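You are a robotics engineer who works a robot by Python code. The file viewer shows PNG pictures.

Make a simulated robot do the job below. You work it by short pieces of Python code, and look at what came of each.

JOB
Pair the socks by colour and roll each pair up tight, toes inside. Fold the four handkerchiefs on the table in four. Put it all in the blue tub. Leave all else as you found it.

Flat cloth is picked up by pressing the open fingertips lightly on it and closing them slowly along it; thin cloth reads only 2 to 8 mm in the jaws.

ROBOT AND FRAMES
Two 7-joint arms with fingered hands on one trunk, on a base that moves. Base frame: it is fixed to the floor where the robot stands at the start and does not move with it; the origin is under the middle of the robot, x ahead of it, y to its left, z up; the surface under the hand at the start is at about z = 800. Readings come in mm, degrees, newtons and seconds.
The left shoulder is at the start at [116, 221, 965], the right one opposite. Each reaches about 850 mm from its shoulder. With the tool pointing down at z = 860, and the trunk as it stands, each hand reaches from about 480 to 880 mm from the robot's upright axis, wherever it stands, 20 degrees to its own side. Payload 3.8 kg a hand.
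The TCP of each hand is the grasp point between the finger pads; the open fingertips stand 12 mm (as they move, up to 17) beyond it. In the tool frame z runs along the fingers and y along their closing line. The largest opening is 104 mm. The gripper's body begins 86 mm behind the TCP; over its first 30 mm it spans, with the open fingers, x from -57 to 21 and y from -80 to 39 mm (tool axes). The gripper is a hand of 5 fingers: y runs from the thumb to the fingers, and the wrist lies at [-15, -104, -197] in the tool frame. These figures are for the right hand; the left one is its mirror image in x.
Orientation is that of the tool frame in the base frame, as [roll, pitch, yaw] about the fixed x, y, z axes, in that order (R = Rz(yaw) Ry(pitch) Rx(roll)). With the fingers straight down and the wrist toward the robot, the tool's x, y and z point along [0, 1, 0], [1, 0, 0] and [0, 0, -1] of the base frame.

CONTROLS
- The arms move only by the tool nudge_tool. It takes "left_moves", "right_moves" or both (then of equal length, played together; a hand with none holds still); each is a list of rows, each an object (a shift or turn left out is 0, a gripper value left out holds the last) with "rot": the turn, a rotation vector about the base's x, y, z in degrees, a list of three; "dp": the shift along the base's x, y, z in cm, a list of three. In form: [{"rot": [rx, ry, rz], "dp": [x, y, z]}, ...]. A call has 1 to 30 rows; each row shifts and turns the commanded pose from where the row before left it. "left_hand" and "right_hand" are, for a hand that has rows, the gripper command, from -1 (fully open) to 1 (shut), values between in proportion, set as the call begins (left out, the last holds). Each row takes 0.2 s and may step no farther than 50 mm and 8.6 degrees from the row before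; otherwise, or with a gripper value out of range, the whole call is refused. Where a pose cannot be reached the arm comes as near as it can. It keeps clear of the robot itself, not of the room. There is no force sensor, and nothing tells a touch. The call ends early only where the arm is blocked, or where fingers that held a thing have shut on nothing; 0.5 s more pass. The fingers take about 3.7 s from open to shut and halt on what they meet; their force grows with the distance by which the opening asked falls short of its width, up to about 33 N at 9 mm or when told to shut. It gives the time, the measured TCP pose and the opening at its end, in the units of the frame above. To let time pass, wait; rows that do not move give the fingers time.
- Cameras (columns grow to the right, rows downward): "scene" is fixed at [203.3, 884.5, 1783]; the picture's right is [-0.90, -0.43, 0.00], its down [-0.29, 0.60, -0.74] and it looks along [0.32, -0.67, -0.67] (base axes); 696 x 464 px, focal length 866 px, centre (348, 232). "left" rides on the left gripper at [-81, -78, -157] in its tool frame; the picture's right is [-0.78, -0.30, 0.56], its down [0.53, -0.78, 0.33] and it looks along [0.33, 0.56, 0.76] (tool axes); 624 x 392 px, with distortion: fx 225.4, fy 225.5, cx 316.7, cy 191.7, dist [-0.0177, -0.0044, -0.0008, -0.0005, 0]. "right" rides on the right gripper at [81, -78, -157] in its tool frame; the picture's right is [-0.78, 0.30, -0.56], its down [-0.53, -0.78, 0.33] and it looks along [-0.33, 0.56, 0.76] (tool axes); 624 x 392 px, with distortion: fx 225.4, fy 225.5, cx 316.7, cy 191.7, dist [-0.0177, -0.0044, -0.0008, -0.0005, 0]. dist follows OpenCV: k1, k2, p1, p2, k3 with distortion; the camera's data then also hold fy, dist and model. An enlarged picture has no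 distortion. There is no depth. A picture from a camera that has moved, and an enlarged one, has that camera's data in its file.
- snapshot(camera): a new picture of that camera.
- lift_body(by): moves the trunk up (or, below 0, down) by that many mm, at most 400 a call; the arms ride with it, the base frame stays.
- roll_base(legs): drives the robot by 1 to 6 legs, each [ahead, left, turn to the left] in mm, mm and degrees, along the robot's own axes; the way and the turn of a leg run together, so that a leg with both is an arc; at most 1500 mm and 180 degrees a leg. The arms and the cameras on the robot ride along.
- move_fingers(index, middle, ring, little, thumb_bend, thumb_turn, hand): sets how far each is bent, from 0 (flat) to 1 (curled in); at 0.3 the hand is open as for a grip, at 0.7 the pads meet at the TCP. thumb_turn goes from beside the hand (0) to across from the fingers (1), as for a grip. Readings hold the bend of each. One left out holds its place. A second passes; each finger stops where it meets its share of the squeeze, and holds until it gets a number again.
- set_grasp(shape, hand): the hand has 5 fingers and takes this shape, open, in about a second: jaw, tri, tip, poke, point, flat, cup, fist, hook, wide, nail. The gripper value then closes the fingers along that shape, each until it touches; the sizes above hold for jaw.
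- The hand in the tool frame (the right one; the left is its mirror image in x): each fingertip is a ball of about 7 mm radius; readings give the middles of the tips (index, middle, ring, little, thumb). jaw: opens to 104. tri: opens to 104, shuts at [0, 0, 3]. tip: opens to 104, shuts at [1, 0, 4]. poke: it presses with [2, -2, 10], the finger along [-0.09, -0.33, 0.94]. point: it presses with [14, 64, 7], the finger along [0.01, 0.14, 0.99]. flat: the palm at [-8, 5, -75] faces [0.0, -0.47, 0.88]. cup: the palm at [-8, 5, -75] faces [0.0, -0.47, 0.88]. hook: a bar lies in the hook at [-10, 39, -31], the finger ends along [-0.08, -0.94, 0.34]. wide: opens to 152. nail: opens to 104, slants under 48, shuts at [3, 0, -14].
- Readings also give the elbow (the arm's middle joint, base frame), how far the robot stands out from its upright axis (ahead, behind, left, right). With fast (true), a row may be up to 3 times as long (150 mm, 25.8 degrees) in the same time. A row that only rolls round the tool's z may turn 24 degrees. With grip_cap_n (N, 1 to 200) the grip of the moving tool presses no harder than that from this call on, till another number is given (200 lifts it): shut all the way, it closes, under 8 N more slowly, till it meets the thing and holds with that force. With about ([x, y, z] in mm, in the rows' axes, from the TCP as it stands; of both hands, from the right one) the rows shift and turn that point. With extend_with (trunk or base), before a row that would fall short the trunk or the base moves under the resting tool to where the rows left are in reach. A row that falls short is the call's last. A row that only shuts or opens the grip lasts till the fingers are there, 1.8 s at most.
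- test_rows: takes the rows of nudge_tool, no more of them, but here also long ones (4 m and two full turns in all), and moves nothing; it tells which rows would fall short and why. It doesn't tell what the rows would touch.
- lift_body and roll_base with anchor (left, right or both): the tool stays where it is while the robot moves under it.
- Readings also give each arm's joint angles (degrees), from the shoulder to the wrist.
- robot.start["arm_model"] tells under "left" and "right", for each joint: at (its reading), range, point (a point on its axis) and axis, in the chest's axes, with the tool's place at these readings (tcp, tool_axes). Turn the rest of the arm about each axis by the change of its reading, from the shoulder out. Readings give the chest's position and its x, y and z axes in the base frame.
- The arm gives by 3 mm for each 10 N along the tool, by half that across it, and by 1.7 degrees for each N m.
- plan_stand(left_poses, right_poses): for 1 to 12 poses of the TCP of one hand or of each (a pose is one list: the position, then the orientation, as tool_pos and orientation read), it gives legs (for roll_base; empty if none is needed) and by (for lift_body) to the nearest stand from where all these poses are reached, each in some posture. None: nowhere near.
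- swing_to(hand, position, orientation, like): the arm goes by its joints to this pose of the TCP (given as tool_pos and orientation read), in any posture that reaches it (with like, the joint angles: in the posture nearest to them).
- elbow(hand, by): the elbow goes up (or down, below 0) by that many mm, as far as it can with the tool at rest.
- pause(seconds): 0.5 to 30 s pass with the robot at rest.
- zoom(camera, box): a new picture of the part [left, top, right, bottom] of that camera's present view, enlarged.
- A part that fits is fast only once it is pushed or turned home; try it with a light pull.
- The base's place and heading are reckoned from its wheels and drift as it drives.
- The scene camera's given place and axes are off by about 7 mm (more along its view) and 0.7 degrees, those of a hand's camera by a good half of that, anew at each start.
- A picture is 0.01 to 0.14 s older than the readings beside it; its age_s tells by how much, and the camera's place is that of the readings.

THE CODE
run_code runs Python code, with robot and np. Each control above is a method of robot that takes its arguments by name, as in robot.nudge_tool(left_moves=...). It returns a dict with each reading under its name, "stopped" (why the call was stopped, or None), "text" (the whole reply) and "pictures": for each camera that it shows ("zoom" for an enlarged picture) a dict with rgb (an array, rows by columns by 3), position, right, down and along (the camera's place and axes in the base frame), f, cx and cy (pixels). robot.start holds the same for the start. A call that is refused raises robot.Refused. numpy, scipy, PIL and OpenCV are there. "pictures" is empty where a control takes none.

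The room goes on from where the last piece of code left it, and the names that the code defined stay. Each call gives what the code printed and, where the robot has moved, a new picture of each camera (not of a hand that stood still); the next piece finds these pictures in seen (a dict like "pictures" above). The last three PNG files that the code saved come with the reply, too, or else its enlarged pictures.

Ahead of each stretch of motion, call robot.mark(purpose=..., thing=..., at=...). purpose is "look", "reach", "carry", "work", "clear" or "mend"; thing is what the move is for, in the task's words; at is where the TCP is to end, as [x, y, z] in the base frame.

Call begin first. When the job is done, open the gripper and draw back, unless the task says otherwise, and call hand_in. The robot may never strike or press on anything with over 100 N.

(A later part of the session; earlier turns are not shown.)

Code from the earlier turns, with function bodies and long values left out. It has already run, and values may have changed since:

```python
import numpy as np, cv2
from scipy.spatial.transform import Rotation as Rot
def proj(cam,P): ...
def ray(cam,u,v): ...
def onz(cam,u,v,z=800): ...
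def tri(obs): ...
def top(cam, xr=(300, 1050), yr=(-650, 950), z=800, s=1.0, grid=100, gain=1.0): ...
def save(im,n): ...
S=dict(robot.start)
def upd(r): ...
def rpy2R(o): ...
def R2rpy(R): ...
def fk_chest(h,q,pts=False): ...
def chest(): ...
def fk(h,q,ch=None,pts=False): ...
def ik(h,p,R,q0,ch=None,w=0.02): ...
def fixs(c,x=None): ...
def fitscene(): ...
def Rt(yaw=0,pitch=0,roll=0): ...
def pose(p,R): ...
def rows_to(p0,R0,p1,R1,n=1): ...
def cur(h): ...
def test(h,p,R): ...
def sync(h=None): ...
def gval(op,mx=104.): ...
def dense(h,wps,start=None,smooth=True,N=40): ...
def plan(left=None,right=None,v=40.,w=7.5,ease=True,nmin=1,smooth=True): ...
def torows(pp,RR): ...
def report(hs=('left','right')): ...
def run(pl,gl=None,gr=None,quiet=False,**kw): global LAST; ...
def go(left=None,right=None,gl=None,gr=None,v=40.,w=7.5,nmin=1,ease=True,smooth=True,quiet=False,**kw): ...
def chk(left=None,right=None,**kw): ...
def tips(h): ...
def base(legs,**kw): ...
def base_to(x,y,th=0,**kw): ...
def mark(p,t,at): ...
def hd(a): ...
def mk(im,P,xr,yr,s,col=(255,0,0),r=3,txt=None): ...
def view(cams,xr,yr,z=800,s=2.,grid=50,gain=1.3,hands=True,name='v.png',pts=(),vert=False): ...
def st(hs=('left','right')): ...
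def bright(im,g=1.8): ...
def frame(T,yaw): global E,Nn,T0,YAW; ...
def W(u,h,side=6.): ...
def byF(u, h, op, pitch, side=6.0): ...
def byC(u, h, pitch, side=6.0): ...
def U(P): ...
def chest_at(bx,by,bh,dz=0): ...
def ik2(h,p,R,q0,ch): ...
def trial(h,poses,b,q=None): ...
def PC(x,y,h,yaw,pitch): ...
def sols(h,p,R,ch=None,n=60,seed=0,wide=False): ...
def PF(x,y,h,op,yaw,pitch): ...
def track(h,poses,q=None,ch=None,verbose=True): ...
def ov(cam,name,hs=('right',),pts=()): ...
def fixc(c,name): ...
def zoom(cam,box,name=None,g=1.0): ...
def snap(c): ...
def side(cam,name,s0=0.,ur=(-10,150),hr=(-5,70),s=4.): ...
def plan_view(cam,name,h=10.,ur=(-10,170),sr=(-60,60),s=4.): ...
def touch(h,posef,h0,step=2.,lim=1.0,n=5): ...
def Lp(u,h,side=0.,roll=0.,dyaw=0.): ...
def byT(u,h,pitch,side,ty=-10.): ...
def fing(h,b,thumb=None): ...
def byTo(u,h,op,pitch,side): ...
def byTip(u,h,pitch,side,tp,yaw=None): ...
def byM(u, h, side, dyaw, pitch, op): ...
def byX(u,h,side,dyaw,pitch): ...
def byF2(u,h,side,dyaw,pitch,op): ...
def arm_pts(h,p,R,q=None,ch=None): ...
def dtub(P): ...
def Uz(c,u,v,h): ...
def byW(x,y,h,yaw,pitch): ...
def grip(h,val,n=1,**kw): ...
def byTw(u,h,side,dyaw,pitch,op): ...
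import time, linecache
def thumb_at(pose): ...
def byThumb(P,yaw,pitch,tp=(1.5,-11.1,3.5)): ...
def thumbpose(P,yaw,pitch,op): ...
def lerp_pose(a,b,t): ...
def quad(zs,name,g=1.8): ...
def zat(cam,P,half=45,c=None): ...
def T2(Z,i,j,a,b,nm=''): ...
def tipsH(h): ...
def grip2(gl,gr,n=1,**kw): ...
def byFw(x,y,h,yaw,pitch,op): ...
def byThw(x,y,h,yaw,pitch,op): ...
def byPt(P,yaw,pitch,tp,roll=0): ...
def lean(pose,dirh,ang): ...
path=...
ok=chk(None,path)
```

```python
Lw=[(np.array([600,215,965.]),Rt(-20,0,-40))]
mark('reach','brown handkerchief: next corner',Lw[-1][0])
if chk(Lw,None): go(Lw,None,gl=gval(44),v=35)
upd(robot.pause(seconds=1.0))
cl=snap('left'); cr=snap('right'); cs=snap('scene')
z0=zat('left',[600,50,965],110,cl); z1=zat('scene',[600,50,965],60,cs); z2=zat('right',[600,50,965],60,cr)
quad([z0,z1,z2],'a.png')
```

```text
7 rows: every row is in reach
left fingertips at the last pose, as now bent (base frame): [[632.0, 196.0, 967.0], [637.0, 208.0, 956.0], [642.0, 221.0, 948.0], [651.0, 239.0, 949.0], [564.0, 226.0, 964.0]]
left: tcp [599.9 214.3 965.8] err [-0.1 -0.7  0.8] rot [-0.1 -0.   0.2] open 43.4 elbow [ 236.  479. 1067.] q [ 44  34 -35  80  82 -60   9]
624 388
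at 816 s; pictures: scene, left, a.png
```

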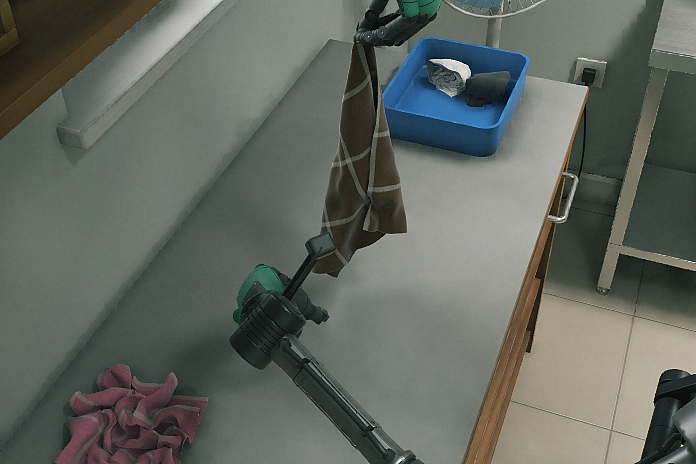

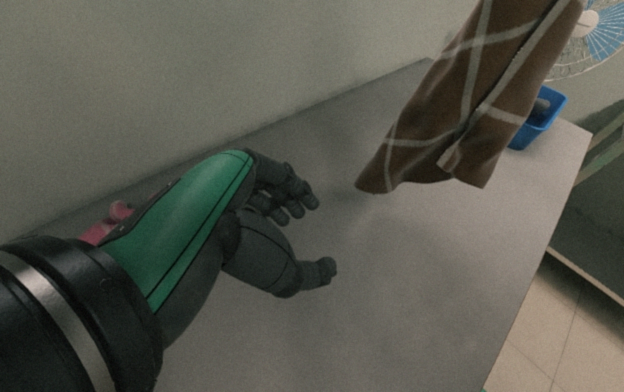

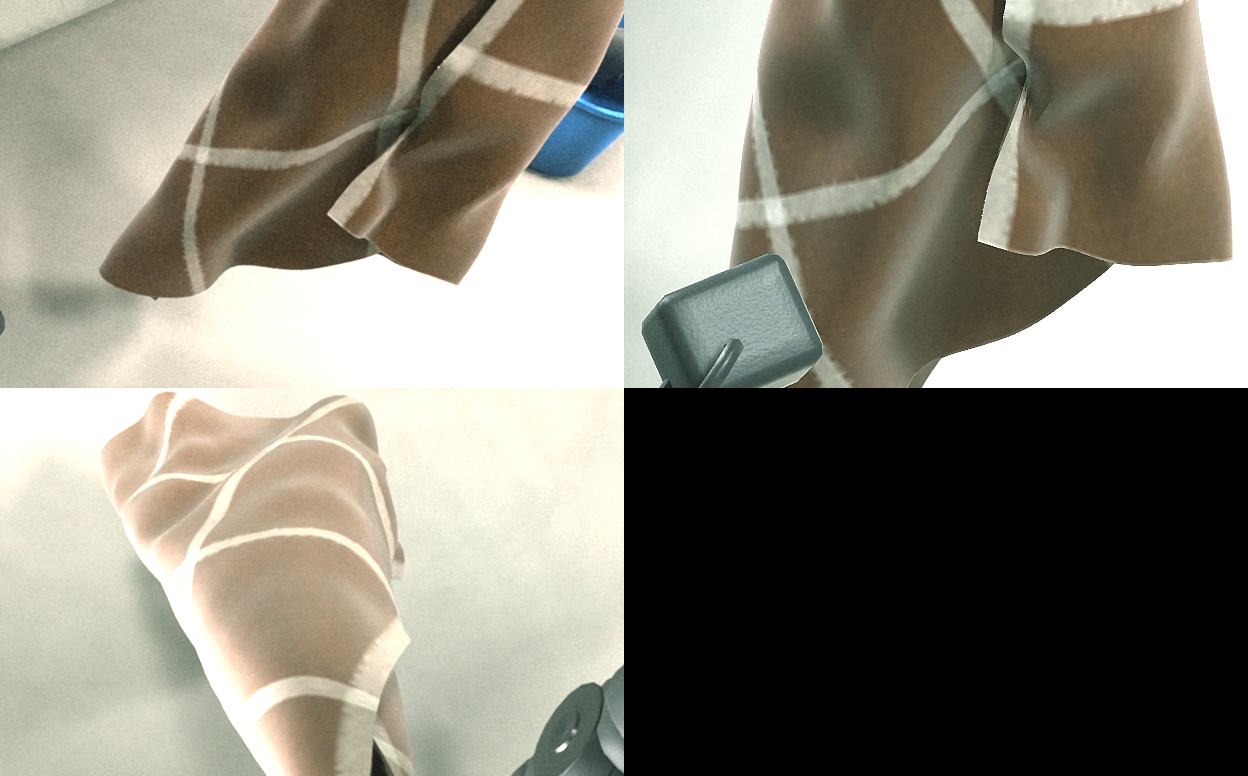

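```python
Z=[z0,z1,z2]
r=tri([(z0,328,212),(z1,978-624,241),(z2,398,578-388)]); print('tip 3 views',np.round(r[0],1),np.round(r[1],1))
T2(Z,0,1,(328,212),(978,241),'tip'); T2(Z,0,1,(362,237),(1055,248),'lower edge'); T2(Z,0,1,(459,283),(1231,260),'lower fold'); T2(Z,0,1,(420,110),(1027,75),'upper edge')
T2(Z,0,1,(462,48),(1020,12),'stripe'); T2(Z,0,1,(203,155),(772,210),'cross behind'); T2(Z,0,1,(400,115),(1003,80),'cross near'); T2(Z,0,1,(235,266),(940,358),'hem behind')
```

```text
tip 3 views [583.1  71.6 983.9] [1.7 5.8 6.6]
tip [583.7  80.1 990.9] [2.5 2.5]
lower edge [572.7  60.6 976.4] [2.9 2.9]
lower fold [538.7  33.1 963.9] [2.4 2.4]
upper edge [ 585.6   49.2 1019.4] [1.5 1.5]
stripe [ 584.8   55.9 1044.4] [1.1 1.1]
cross behind [660.2  36.7 939.3] [2.3 2.3]
cross near [ 590.7   49.6 1015.4] [2.6 2.6]
hem behind [610.6  49.  913.4] [4.1 4.1]
at 816 s; pictures: none, as the robot has not moved
```

```python
r=tri([(z0,328,212),(z2,398,578-388)]); print(r)
Rg=Rt(-18,-8,-52); C=np.array([581,63,985.])
pre=(C-Rg@np.array([0,0,38.]),Rg)
if chk([pre],None): go([pre],None,gl=gval(36),v=25)
upd(robot.pause(seconds=0.6))
cl=snap('left'); cr=snap('right'); cs=snap('scene')
z0=zat('left',C,80,cl); z1=zat('scene',C,50,cs); z2=zat('right',C,40,cr)
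quad([z0,z1,z2],'a.png')
```

```text
(array([580.5756173 ,  71.08031428, 981.67513945]), [np.float64(3.7433264322012403), np.float64(3.743326432201361)])
5 rows: every row is in reach
left fingertips at the last pose, as now bent (base frame): [[619.0, 75.0, 1008.0], [620.0, 85.0, 994.0], [623.0, 98.0, 984.0], [631.0, 115.0, 980.0], [564.0, 97.0, 1012.0]]
left: tcp [ 593.5   89.5 1009.4] err [ 0.2 -1.   1.2] rot [0.  0.1 0.4] open 37.0 elbow [ 272.  420. 1067.] q [ 50  22 -39  78  77 -61  30]
624 388
at 819 s; pictures: scene, left, a.png
```

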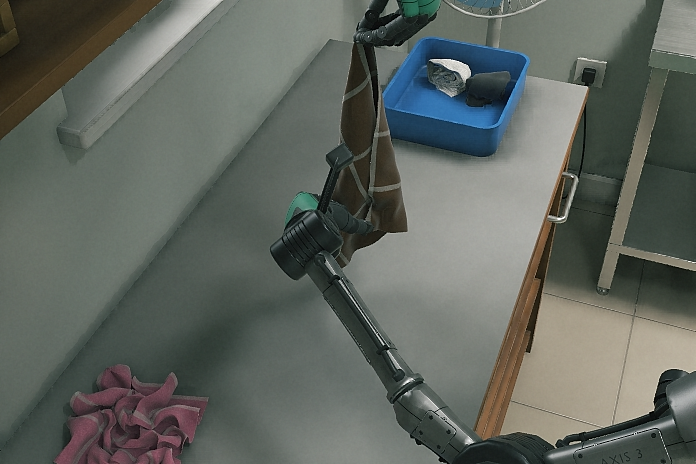

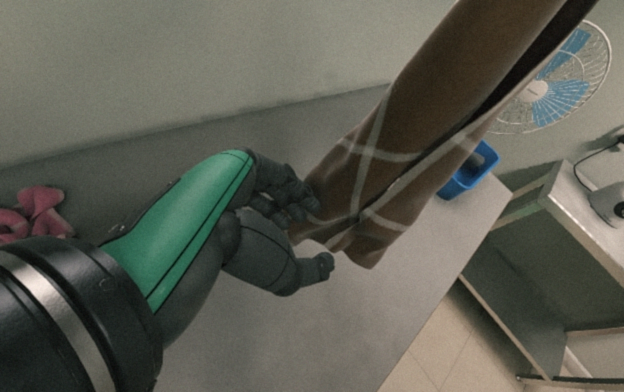

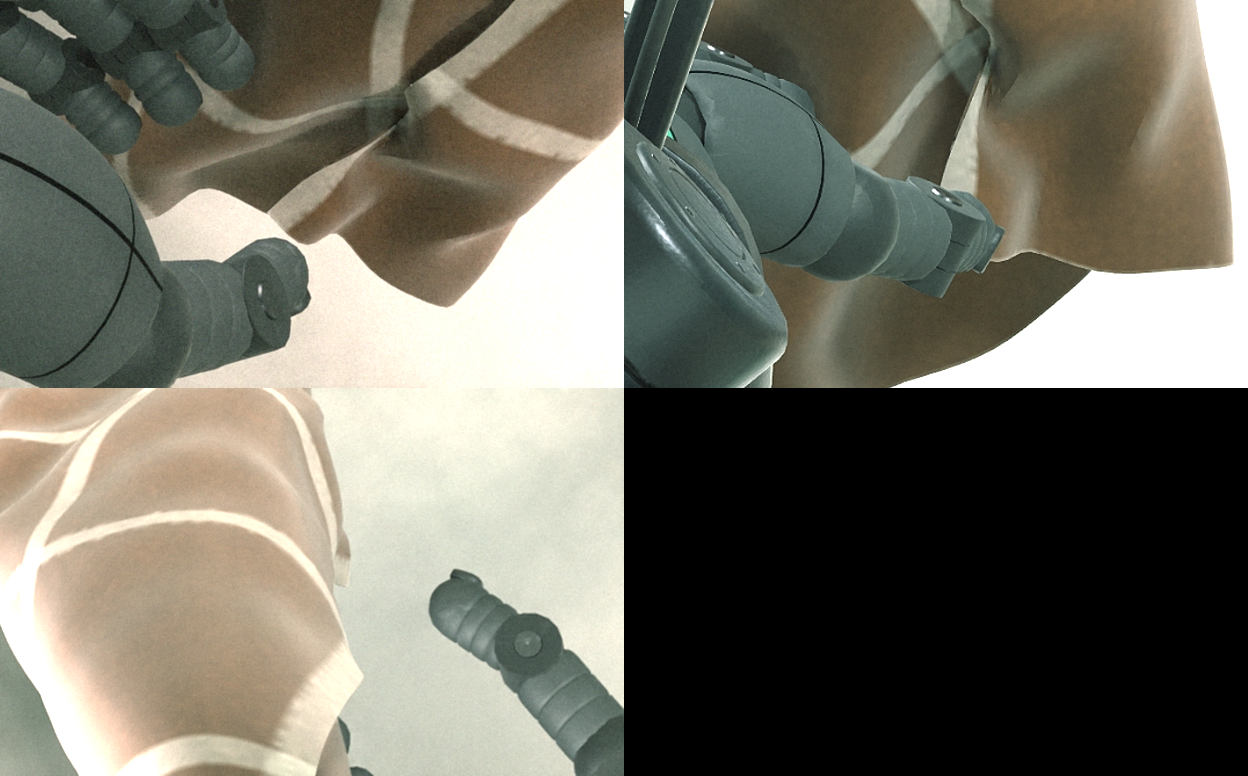

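```python
print('tip',tri([(Z[0],328,212),(z0,269,213)])); print('low',tri([(Z[0],362,237),(z0,338,234)])); print('up',tri([(Z[0],420,110),(z0,405,122)])); print('cross',tri([(Z[0],400,115),(z0,386,100)]))
print('tip L+R',tri([(z0,269,213),(z2,338,585-388)]))
# check of the right camera against the left thumb tip
print(proj(z2,tips('left')[4]), tips('left')[4], proj(z1,tips('left')[4]), proj(z0,tips('left')[4]))
```

```text
tip (array([582.7327543 ,  76.25141886, 985.69318855]), [np.float64(0.43766206023434684), np.float64(0.4376620602345416)])
low (array([571.38882023,  53.04411302, 967.99137546]), [np.float64(1.1711675225799376), np.float64(1.1711675225797213)])
up (array([ 582.2407156 ,   52.90572355, 1020.74018939]), [np.float64(1.2534499899330704), np.float64(1.2534499899329714)])
cross (array([ 588.90681128,   47.41380645, 1012.72554068]), [np.float64(0.14793214979923786), np.float64(0.14793214979943178)])
tip L+R (array([580.93170128,  70.37899082, 974.3241823 ]), [np.float64(2.603330641938063), np.float64(2.6033306419381925)])
[462.58997739 255.75187494] [ 568.92711639   95.16850121 1010.85393854] [341.64787948 253.54524031] [272.36465927 271.63180088]
at 819 s; pictures: none, as the robot has not moved
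```

```python
Rg=Rt(-8,-8,-52); C=np.array([579.5,65,988.])
go([(C-Rg@np.array([0,0,3.]),Rg)],None,gl=gval(30),v=12)
z0=zat('left',C,70)
grip('left',1,grip_cap_n=15); 
z1=zat('left',C,70); z2=zat('scene',C,50); z3=zat('right',C,40)
quad([z0,z1,z2,z3],'a.png'); print(tipsH('left'))
```

```text
left: tcp [579.9  66.2 991.3] err [-0.2 -1.1  1.5] rot [ 0.1 -0.   0.2] open 30.1 elbow [ 252.  428. 1050.] q [ 45  24 -43  88  63 -53  49]
left opening 0.0 [0.67, 0.71, 0.72, 0.72, 0.7, 1.0]
624 388
[[584.3, 57.3, 195.6], [580.4, 69.5, 183.4], [573.0, 65.2, 192.2]]
at 823 s; pictures: scene, left, a.png
```

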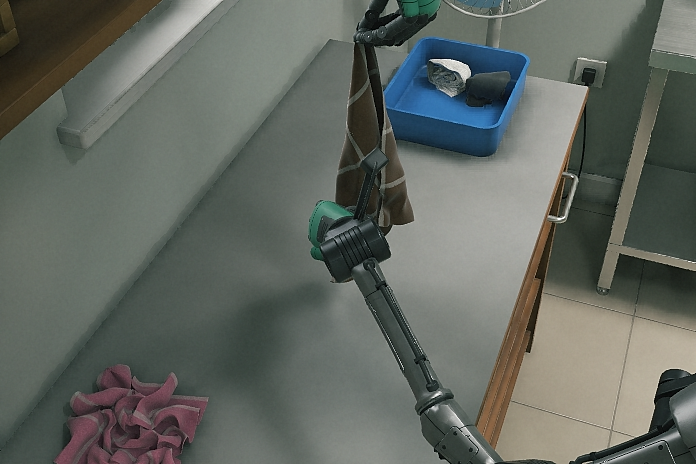

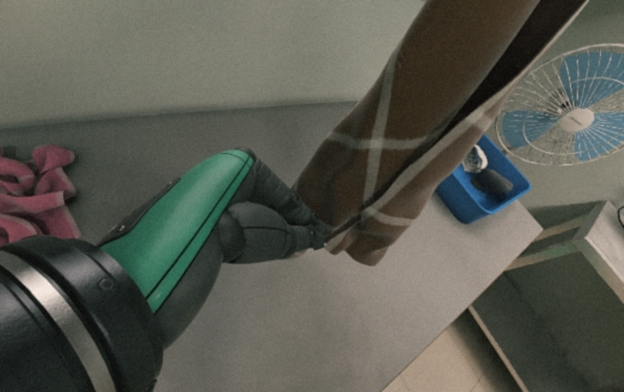

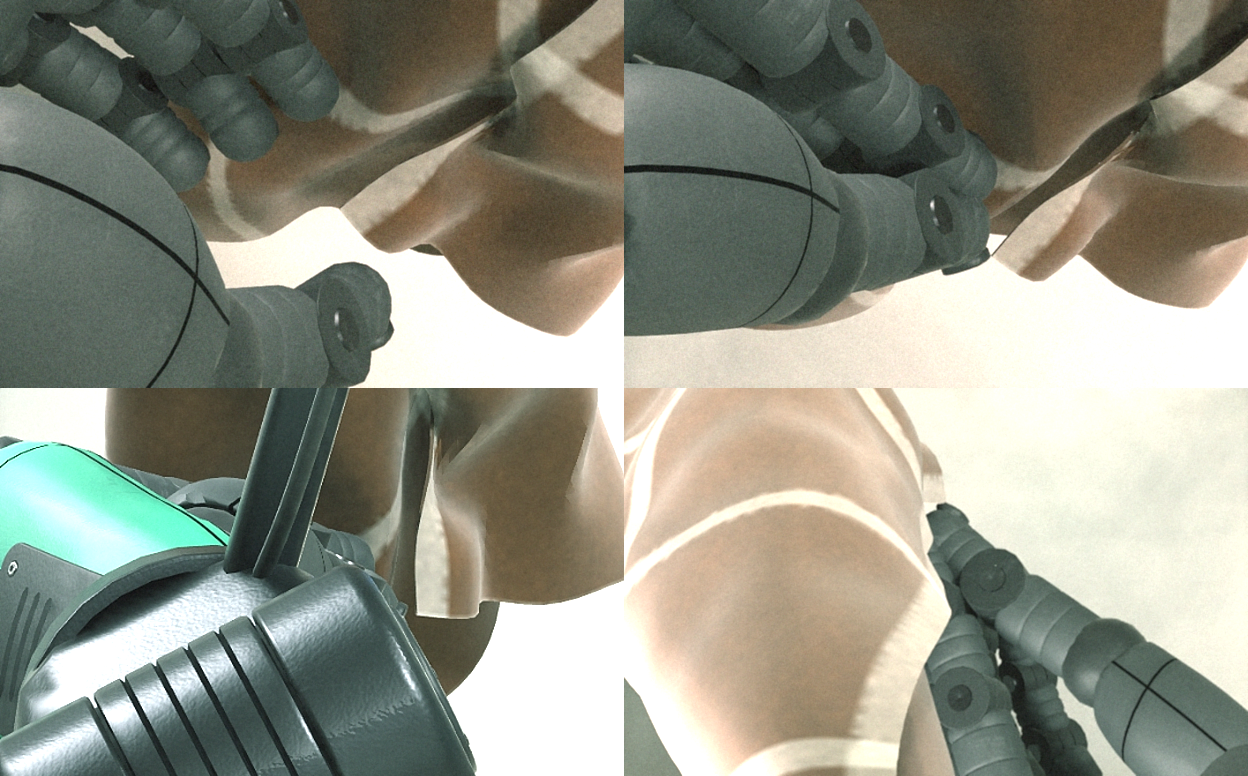

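```python
mark('mend','brown handkerchief: next corner',C)
Rg=Rt(8,-8,-52)
go([(np.array([582,88,1003.]),Rg)],None,v=14,quiet=True)
fing('left',0.62,0.5); upd(robot.pause(seconds=2.0))
p,R=cur('left'); TL=(tips('left')-p)@R; print(np.round(TL,1))
z0=zat('left',C,70); z2=zat('scene',C,50); z3=zat('right',C,40)
time.sleep(0.7); z1=zat('left',C,70)
quad([z0,z1,z2,z3],'a.png')
```

```text
[[ -6.4  17.5   4.1]
 [ 11.1  18.2   4. ]
 [ 26.4  17.8  -0.4]
 [ 42.5  19.9 -11.2]
 [  3.2 -33.4   2.8]]
624 388
at 828 s; pictures: scene, left, a.png
```

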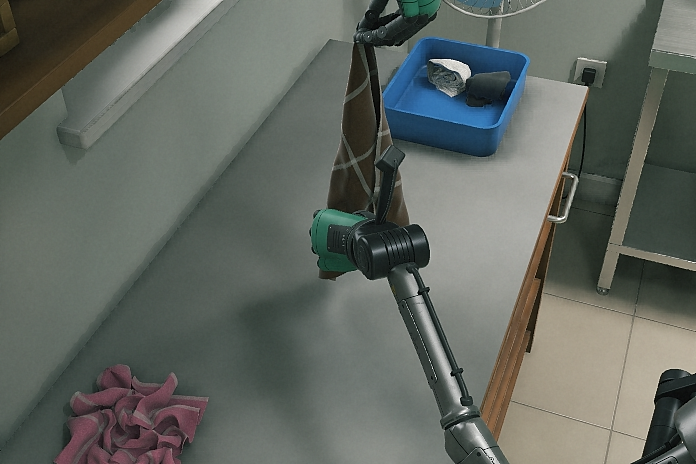

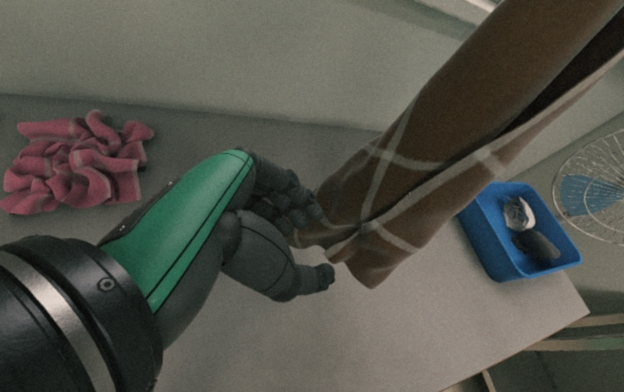

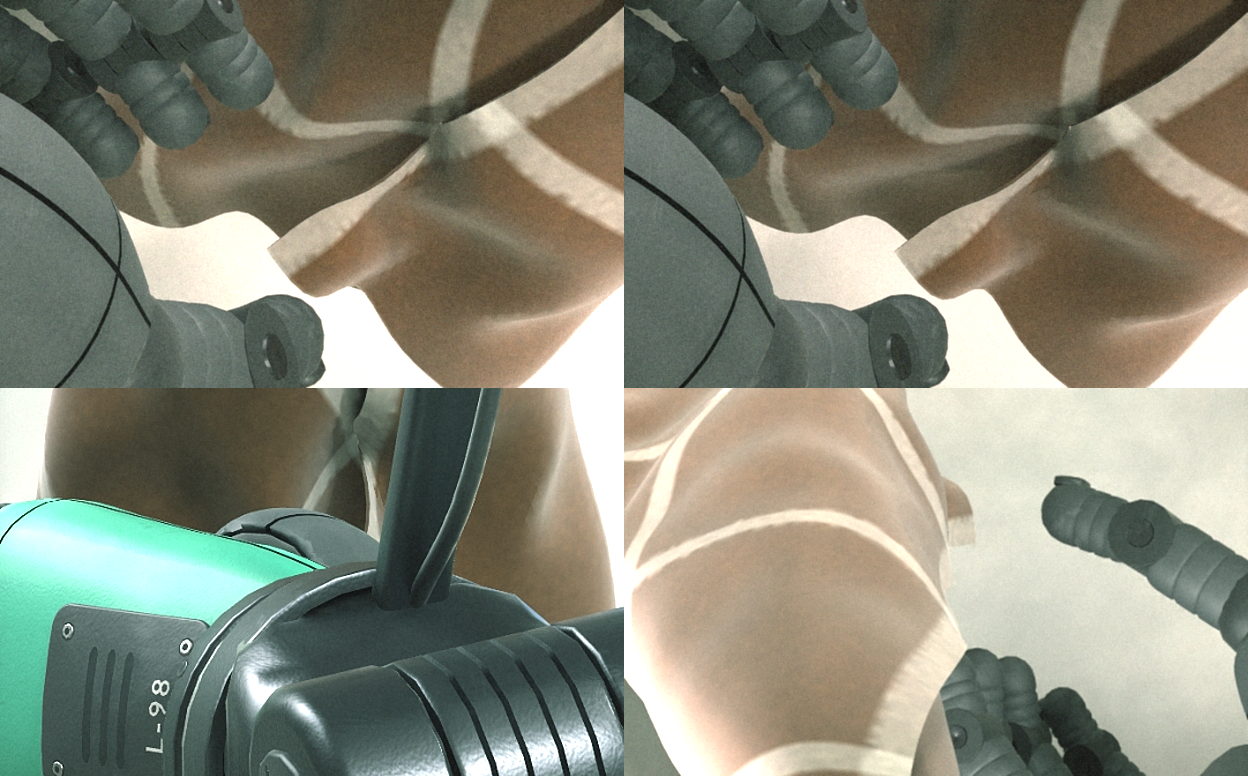

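```python
import time,inspect
report(['left','right'])
```

```text
left: tcp [ 581.8   87.3 1004.4] err [-0.2 -0.7  1.4] rot [ 0.1 -0.   0.2] open 36.8 elbow [ 230.  442. 1036.] q [ 39  27 -41 101  42 -55  74]
right: tcp [ 598.    30.1 1268.4] err [-0.1  0.2  1.9] rot [-0.2 -0.4 -0.6] open 0.0 elbow [ 323. -168. 1344.] q [ 113   16  -77   60   96 -109 -134]
at 828 s; pictures: none, as the robot has not moved
```

```python
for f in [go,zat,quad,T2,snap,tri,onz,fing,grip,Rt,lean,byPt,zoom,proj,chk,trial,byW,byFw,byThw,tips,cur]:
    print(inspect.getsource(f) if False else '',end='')
a=snap('scene');b=snap('left');c=snap('right')
from PIL import Image
print(type(a), a.keys() if hasattr(a,'keys') else '')
Image.fromarray(a['rgb']).save('a.png');Image.fromarray(b['rgb']).save('b.png');Image.fromarray(c['rgb']).save('c.png')
print(tips('left'))
```

```text
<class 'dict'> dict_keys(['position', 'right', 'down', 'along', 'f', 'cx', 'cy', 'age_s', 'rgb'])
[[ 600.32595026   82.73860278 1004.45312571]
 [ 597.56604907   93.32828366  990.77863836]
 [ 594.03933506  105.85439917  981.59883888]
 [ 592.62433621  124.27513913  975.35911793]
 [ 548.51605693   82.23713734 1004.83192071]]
at 828 s; pictures: a.png, b.png, c.png
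```

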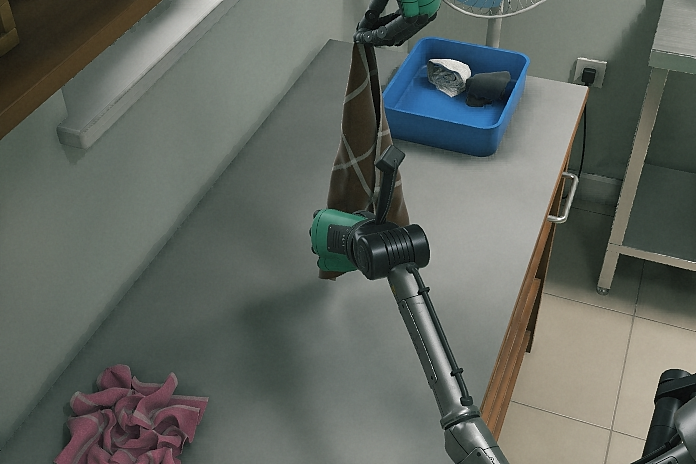

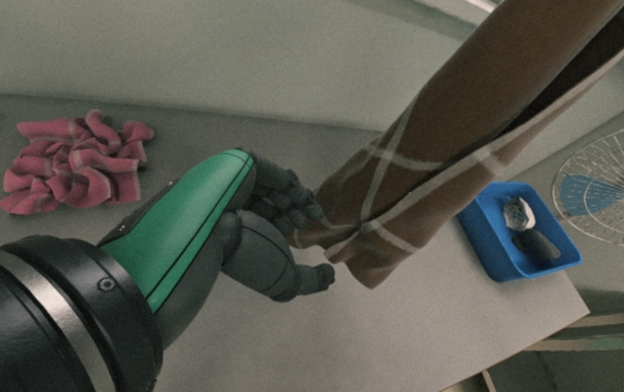

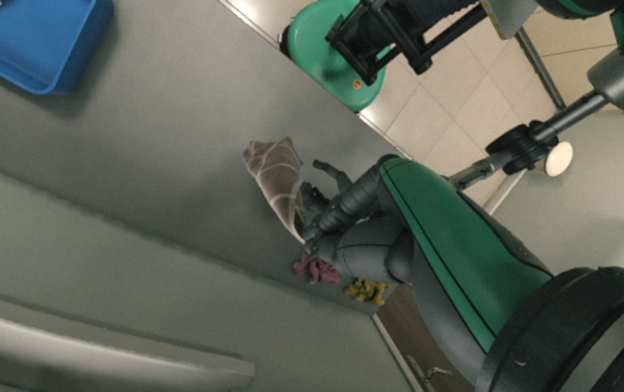

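```python
P=[583,70,988]
z0=zat('left',P,50); z1=zat('right',P,25); z2=zat('scene',[590,50,1000],40); z3=zat('left',P,25)
quad([z0,z1,z2,z3],'q.png')
for nm,z in [('z0',z0),('z1',z1),('z3',z3)]:
    print(nm,z['rgb'].shape,[np.round(proj(z,t)) for t in tips('left')], proj(z,P))
```

```text
624 388
z0 (388, 624, 3) [array([256.,  45.]), array([163., 100.]), array([ 70., 145.]), array([-60., 170.]), array([311., 415.])] [316.11812822 197.85414283]
z1 (388, 624, 3) [array([328., 352.]), array([370., 350.]), array([426., 359.]), array([500., 399.]), array([519., 102.])] [313.83010351 201.8796118 ]
z3 (388, 624, 3) [array([ 199., -107.]), array([12.,  5.]), array([-178.,   97.]), array([-441.,  147.]), array([312., 643.])] [321.69218664 203.40117934]
at 828 s; pictures: q.png
```

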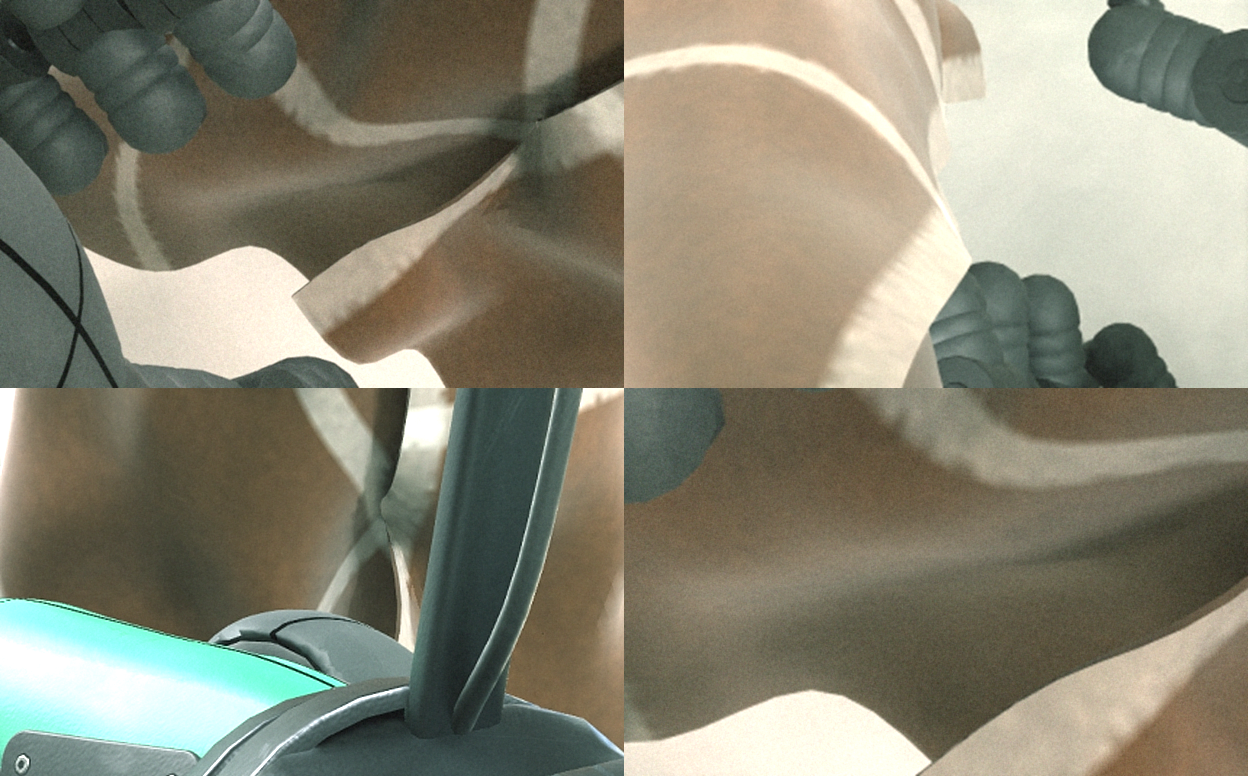

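```python
print(tri([(z0,292,296),(z1,361,99)]))
print(tri([(z0,328,337),(z1,358,57)]))
for z in [975,980,985,990,995]:
    print(z,onz(z0,292,296,z),onz(z1,361,99,z))
print(tri([(z0,311,415),(z1,519,102)]),tips('left')[4])
zz=[zat('left',[565,62,985],60),zat('right',[565,50,985],50),zat('scene',[585,40,1050],130),zat('left',[585,40,1020],130)]
quad(zz,'q.png',1.4)
```

```text
(array([568.15073379,  70.40656037, 976.04633047]), [np.float64(3.556026818411404), np.float64(3.5560268184113935)])
(array([562.33351886,  65.35905782, 975.26504862]), [np.float64(3.064115005575852), np.float64(3.064115005575709)])
975 [571.89552714  70.98846553 975.        ] [564.84704701  69.40475056 975.        ]
980 [570.50519427  72.94483877 980.        ] [564.66831022  67.92836763 980.        ]
985 [569.1148614   74.90121202 985.        ] [564.48957343  66.45198469 985.        ]
990 [567.72452853  76.85758527 990.        ] [564.31083664  64.97560175 990.        ]
995 [566.33419567  78.81395852 995.        ] [564.13209985  63.49921882 995.        ]
(array([ 548.49869595,   82.23588558, 1004.64299867]), [np.float64(0.009038656410774601), np.float64(0.00903865641085204)]) [ 548.51605693   82.23713734 1004.83192071]
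624 388
at 828 s; pictures: q.png
```

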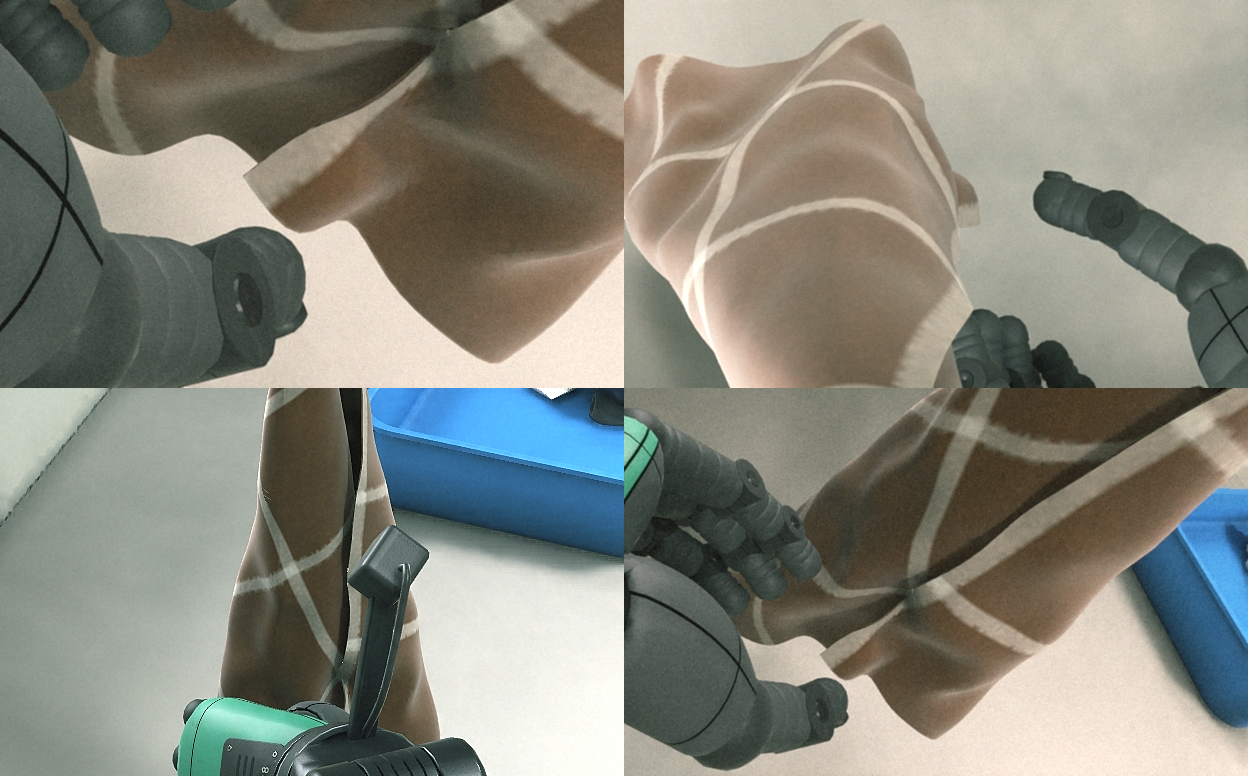

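```python
print(tri([(z0,304,298),(z1,389,151)]))
print(tri([(z0,340,339),(z1,386,109)]))
z4=zat('right',[560,72,990],30); z5=zat('left',[565,70,985],40)
import cv2
for z in (z4,z5):
    im=z['rgb'].copy()
    for t in tips('left'):
        p=proj(z,t); cv2.circle(im,(int(p[0]),int(p[1])),4,(255,0,0),-1)
    z['rgb']=im
quad([z4,z5,z4,z5],'q.png',1.2)
print(cur('left'))
```

```text
(array([568.10313095,  74.65209748, 988.72239946]), [np.float64(0.38631008870884154), np.float64(0.38631008870895883)])
(array([562.49349098,  69.83604929, 988.09878026]), [np.float64(0.7040896304000556), np.float64(0.704089630399839)])
624 388
(array([ 581.8,   87.3, 1004.4]), array([[-0.19674887,  0.98004594,  0.02828135],
       [ 0.59491362,  0.14226064, -0.7911003 ],
       [-0.77933796, -0.13882313, -0.6110323 ]]))
at 828 s; pictures: q.png
```

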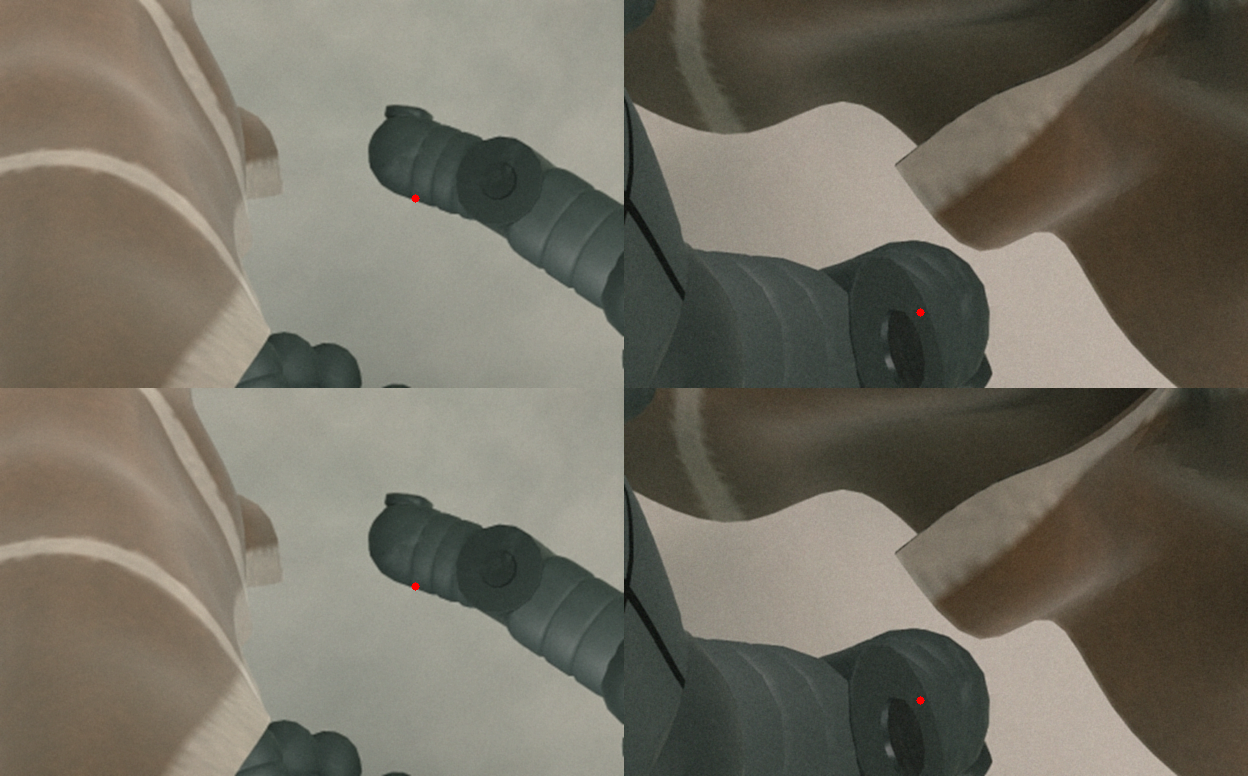

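```python
print(zz[1]['position'],zz[0]['position'])
Z=zz[1]
off=onz(z1,389,151,990)-onz(z1,361,99,990); print(off)
for (u,v) in [(865,18),(890,25),(908,50),(916,90),(935,130),(955,172),(975,190),(979,222),(958,230),(957,280),(971,310),(952,345),(955,385)]:
    print((u,v),[np.round(onz(Z,u-624,v,z)+off)[:2] for z in (960,980,1000,1020)])
# left cam: crossing point
for d in [150,160,170,180,190,200]:
    o=np.array(z0['position']); r=onz(z0,542,127,1000)-o; r/=np.linalg.norm(r); p=o+d*r
    print(d,np.round(p),np.round(np.linalg.norm(p-np.array([568,74.6,988.7]))))
```

```text
[ 548.55954  -65.13161 1430.62827] [ 516.2756   149.2527  1175.02378]
[4.10130532 9.40621272 0.        ]
(865, 18) [array([538.,  10.]), array([539.,   7.]), array([540.,   4.]), array([540.,   1.])]
(890, 25) [array([535.,  17.]), array([536.,  14.]), array([536.,  11.]), array([537.,   8.])]
(908, 50) [array([538.,  27.]), array([538.,  23.]), array([539.,  20.]), array([540.,  16.])]
(916, 90) [array([546.,  37.]), array([547.,  33.]), array([547.,  29.]), array([547.,  25.])]
(935, 130) [array([553.,  50.]), array([553.,  46.]), array([553.,  41.]), array([553.,  37.])]
(955, 172) [array([560.,  65.]), array([560.,  59.]), array([559.,  54.]), array([559.,  49.])]
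(975, 190) [array([561.,  74.]), array([560.,  68.]), array([560.,  63.]), array([560.,  57.])]
(979, 222) [array([569.,  82.]), array([568.,  76.]), array([567.,  70.]), array([567.,  65.])]
(958, 230) [array([575.,  78.]), array([574.,  72.]), array([573.,  67.]), array([572.,  61.])]
(957, 280) [array([589.,  89.]), array([588.,  82.]), array([586.,  76.]), array([585.,  70.])]
(971, 310) [array([595.,  99.]), array([593.,  93.]), array([591.,  86.]), array([590.,  80.])]
(952, 345) [array([609., 102.]), array([607.,  95.]), array([604.,  88.]), array([602.,  82.])]
(955, 385) [array([620., 112.]), array([617., 105.]), array([614.,  98.]), array([612.,  91.])]
150 [ 566.   72. 1056.] 68.0
160 [ 569.   67. 1048.] 60.0
170 [ 573.   62. 1040.] 53.0
180 [ 576.   57. 1033.] 48.0
190 [ 579.   52. 1025.] 44.0
200 [ 583.   47. 1017.] 42.0
at 828 s; pictures: none, as the robot has not moved
```

```python
mark('reach','second corner of the brown handkerchief',[563,63,999])
go(left=[(np.array([563,63,999.]),Rt(8,-8,-52))],v=12)
print(tips('left'))
zz=[zat('left',[563,63,995],40),zat('right',[563,60,995],35),zat('scene',[585,40,1050],130),zat('left',[575,50,1010],110)]
quad(zz,'q.png',1.4)
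```

```text
left: tcp [562.3  62.2 999.8] err [-0.7 -0.8  0.8] rot [ 0.1 -0.   0.2] open 36.8 elbow [ 225.  431. 1027.] q [ 37  24 -42 104  37 -56  78]
[[ 580.82595026   57.63860278  999.85312571]
 [ 578.06604907   68.22828366  986.17863836]
 [ 574.53933506   80.75439917  976.99883888]
 [ 573.12433621   99.17513913  970.75911793]
 [ 529.01605693   57.13713734 1000.23192071]]
624 388
at 830 s; pictures: scene, left, q.png
```

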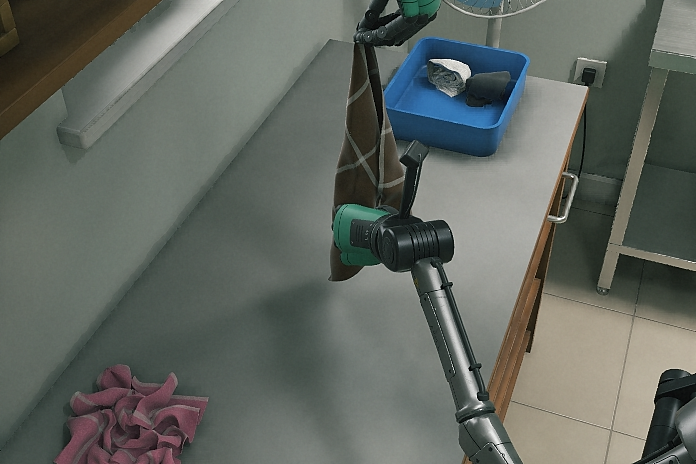

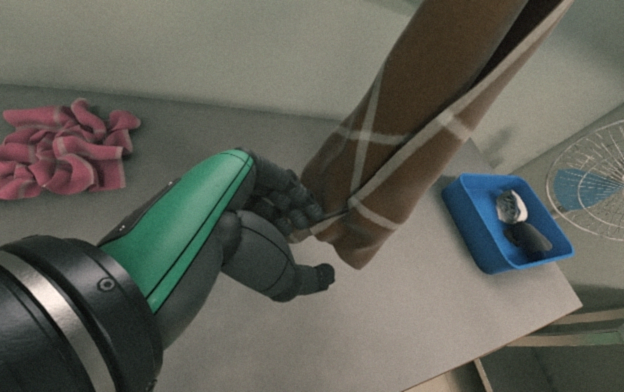

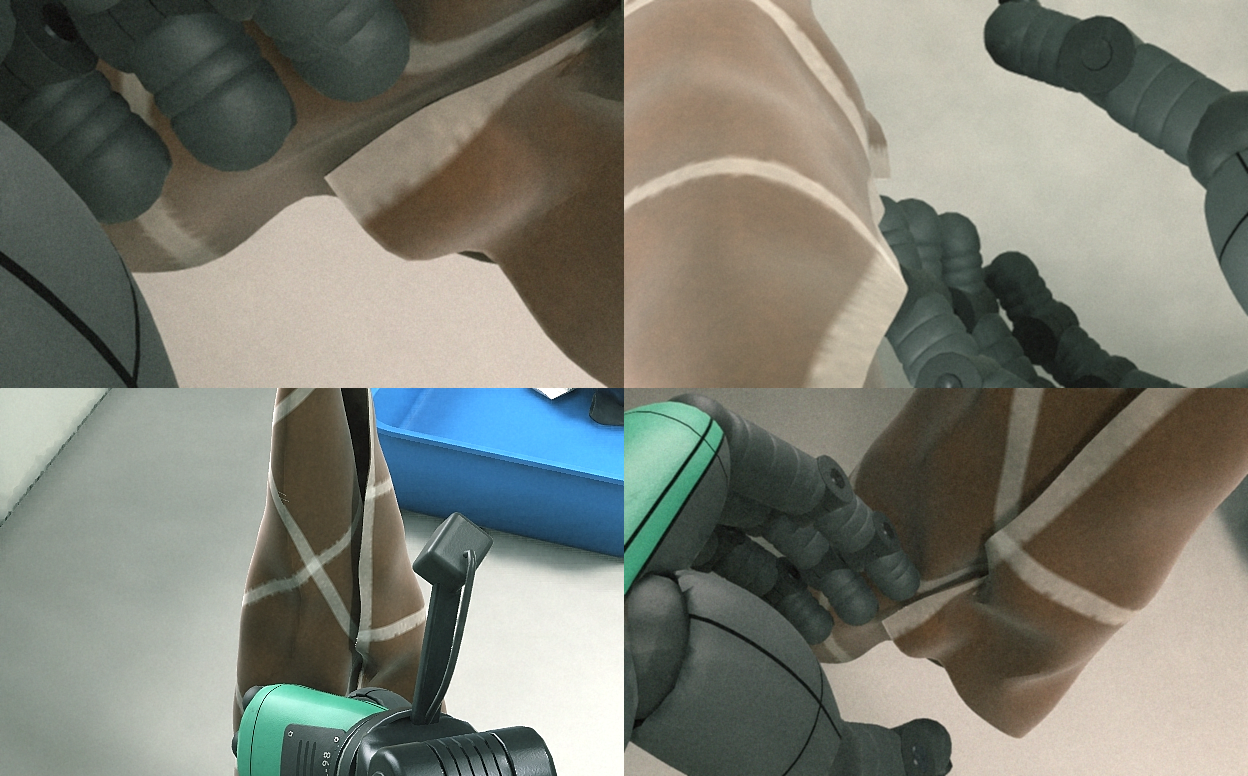

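```python
def LRtri(zl,ul,vl,zr,ur,vr):
    # corrections found from left fingertips
    sl=zl['f']/z0['f']; sr=zr['f']/z1['f']
    return tri([(zl,ul+12*sl,vl+2*sl),(zr,ur+28*sr,vr+52*sr)])
print(LRtri(zz[0],327,177,zz[1],265,177))
time.sleep(2)
zy=[zat('left',[563,63,995],40),zat('right',[563,60,995],35)]
time.sleep(1)
zy+=[zat('left',[563,63,995],40),zat('right',[563,60,995],35)]
quad(zy,'q.png',1.4)
```

```text
(array([568.57763224,  58.26922171, 989.01336699]), [np.float64(1.00846097615111), np.float64(1.0084609761511762)])
624 388
at 831 s; pictures: q.png
```

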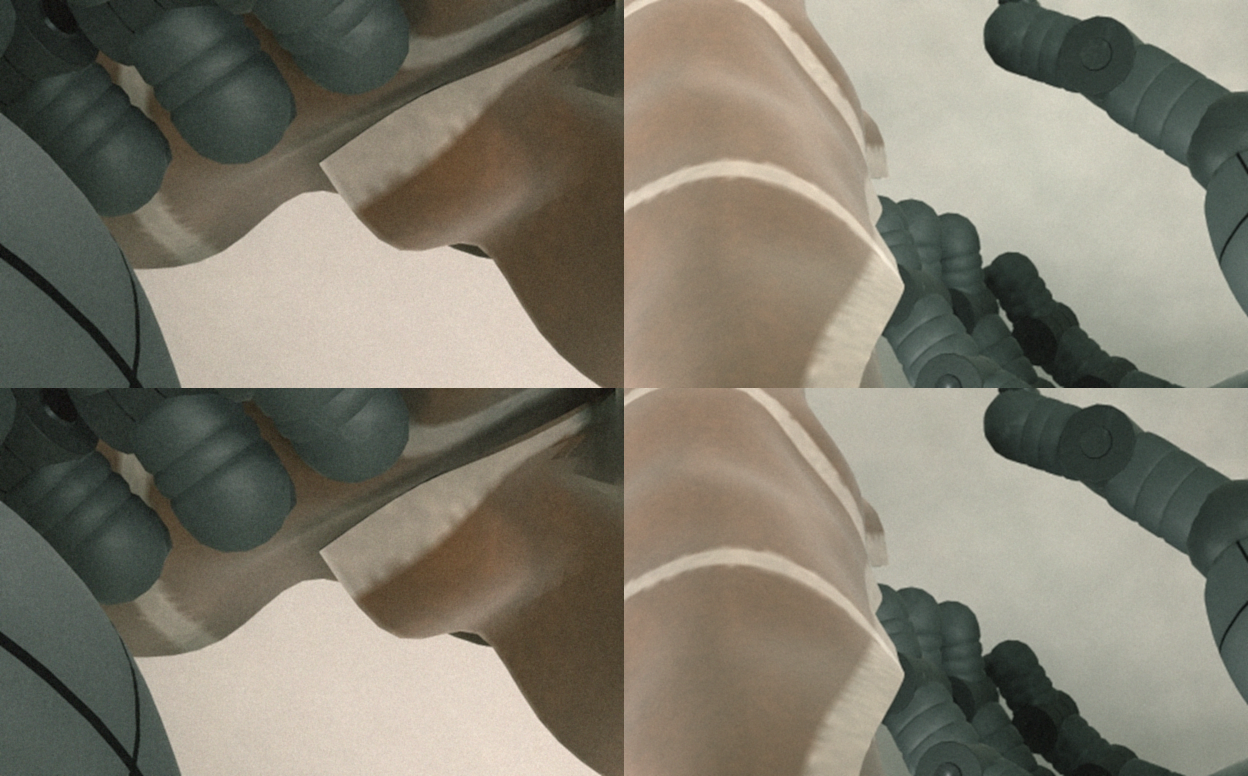

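```python
za=zat('scene',[590,40,1150],110); zb=zat('left',[585,45,1100],80); zc=zat('scene',[590,40,1080],70); zd=zat('right',[585,40,1150],40)
quad([za,zb,zc,zd],'q.png',1.8)
```

```text
624 388
at 831 s; pictures: q.png
```

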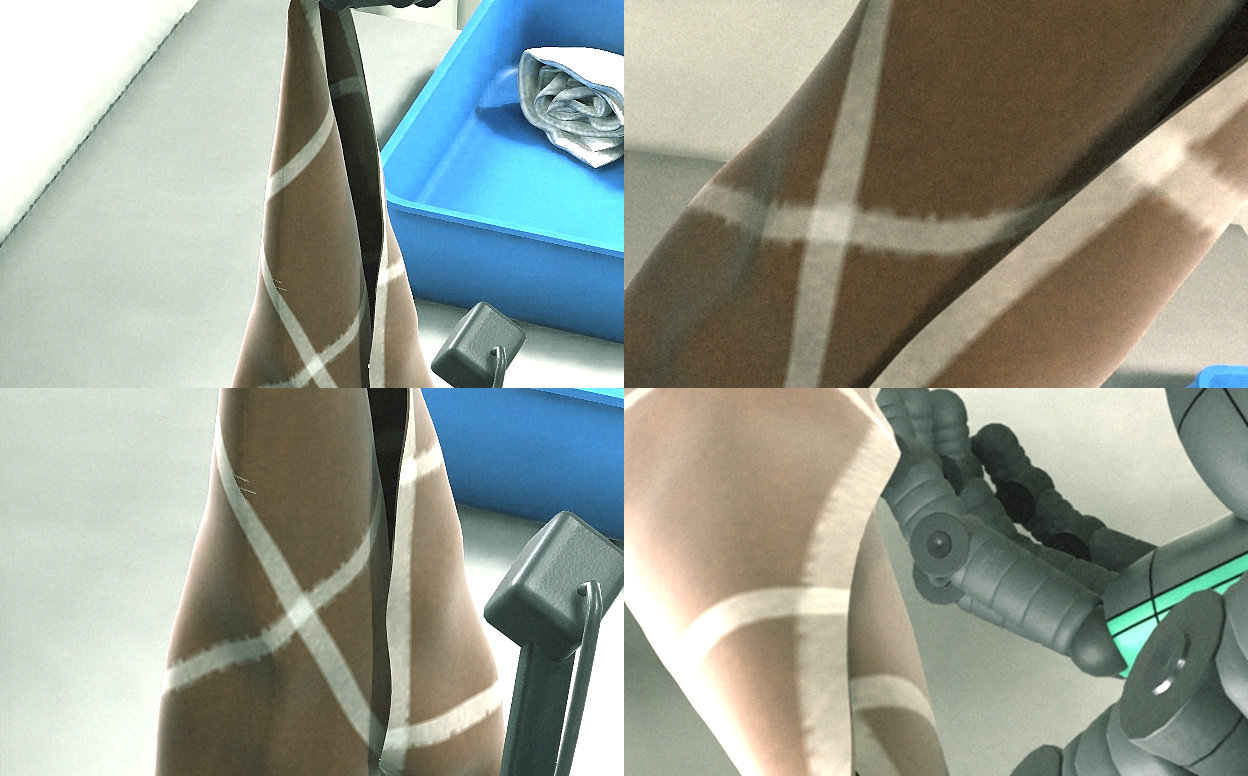

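```python
print('c1',tri([(za,361,84),(zd,226,212)]))
print('c2 scene-left',tri([(za,381,270),(zb,531,135)]))
print('c2 scene-left',tri([(zc,402,84),(zb,531,135)]))
print('c2 left-right',tri([(zd,252,32),(zb,531,135)]))
print('c3 scene-left',tri([(zc,388,350),(zz[3],987-624,540-388)]))
for z in (1120,1140,1160,1180,1200): print(z,onz(zd,273,62,z),onz(zd,226,212,z))
# other layer: crossing of stripes
print('X',tri([(zc,300,222),(zb,834-624,228)]))
print('X2',tri([(zc,372,135),(zb,1030-624,218)]))
print('other c1',tri([(za,329,112),(zd,228,305)]))
print(tips('right'))
```

```text
c1 (array([ 592.28679798,   12.6873154 , 1202.3702071 ]), [np.float64(5.3020160430520304), np.float64(5.302016043052022)])
c2 scene-left (array([ 586.79062943,   15.89781903, 1116.59737951]), [np.float64(1.3459481966210542), np.float64(1.3459481966210673)])
c2 scene-left (array([ 585.13424329,   19.39383997, 1117.0966548 ]), [np.float64(0.01095798037655051), np.float64(0.010957980376634138)])
c2 left-right (array([ 574.84372863,   24.1780732 , 1119.92352126]), [np.float64(4.94949111906466), np.float64(4.949491119064547)])
c3 scene-left (array([ 569.7613865 ,   53.41754562, 1053.38416861]), [np.float64(3.7861135823653247), np.float64(3.7861135823652496)])
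1120 [ 572.95444301   27.73348562 1120.        ] [ 601.04963359   38.35688042 1120.        ]
1140 [ 571.377323     21.75430699 1140.        ] [ 597.66358675   31.69370772 1140.        ]
1160 [ 569.80020299   15.77512837 1160.        ] [ 594.27753991   25.03053502 1160.        ]
1180 [ 568.22308298    9.79594974 1180.        ] [ 590.89149307   18.36736232 1180.        ]
1200 [ 566.64596297    3.81677112 1200.        ] [ 587.50544623   11.70418962 1200.        ]
X (array([ 603.96944056,   41.97378612, 1077.40157484]), [np.float64(2.697503430552136), np.float64(2.697503430552141)])
X2 (array([ 597.26632449,   12.20231351, 1090.37864551]), [np.float64(1.3696478989761285), np.float64(1.3696478989761927)])
other c1 (array([ 603.12095416,   24.01894572, 1193.44658316]), [np.float64(3.34012687266719), np.float64(3.3401268726670024)])
[[ 597.74395452   25.51373998 1261.97921325]
 [ 599.30419428   40.92337261 1265.27297619]
 [ 597.15032493   58.31526582 1270.63701361]
 [ 587.14298037   72.15573545 1277.95305456]
 [ 603.75696741   31.48818666 1268.39868853]]
at 831 s; pictures: none, as the robot has not moved
```

```python
pose=(np.array([562,65,997.]),Rt(35,-8,-52))
print(chk([pose]))
go(left=[pose],gl=gval(48),v=12,w=6)
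robot.pause(seconds=1.0)
print(tips('left'))
zz=[zat('left',[563,63,995],40),zat('right',[563,60,995],35),zat('scene',[585,40,1050],130),zat('left',[575,50,1010],110)]
quad(zz,'q.png',1.4)
```

```text
5 rows: every row is in reach
left fingertips at the last pose, as now bent (base frame): [[580.0, 69.0, 998.0], [573.0, 77.0, 985.0], [565.0, 86.0, 975.0], [555.0, 103.0, 969.0], [535.0, 44.0, 999.0]]
True
left: tcp [562.2  64.3 998.6] err [ 0.2 -0.7  1.6] rot [0.1 0.  0.3] open 46.3 elbow [204. 383. 994.] q [ 30  15 -44 110   0 -72 108]
[[ 591.66811829   76.70695811  995.79154938]
 [ 583.18551947   83.38487821  983.37418652]
 [ 576.08974182   94.21038162  972.37607689]
 [ 565.31427185  110.13899149  967.52029328]
 [ 537.30951235   43.10926283 1001.14288867]]
624 388
at 834 s; pictures: scene, left, q.png
```

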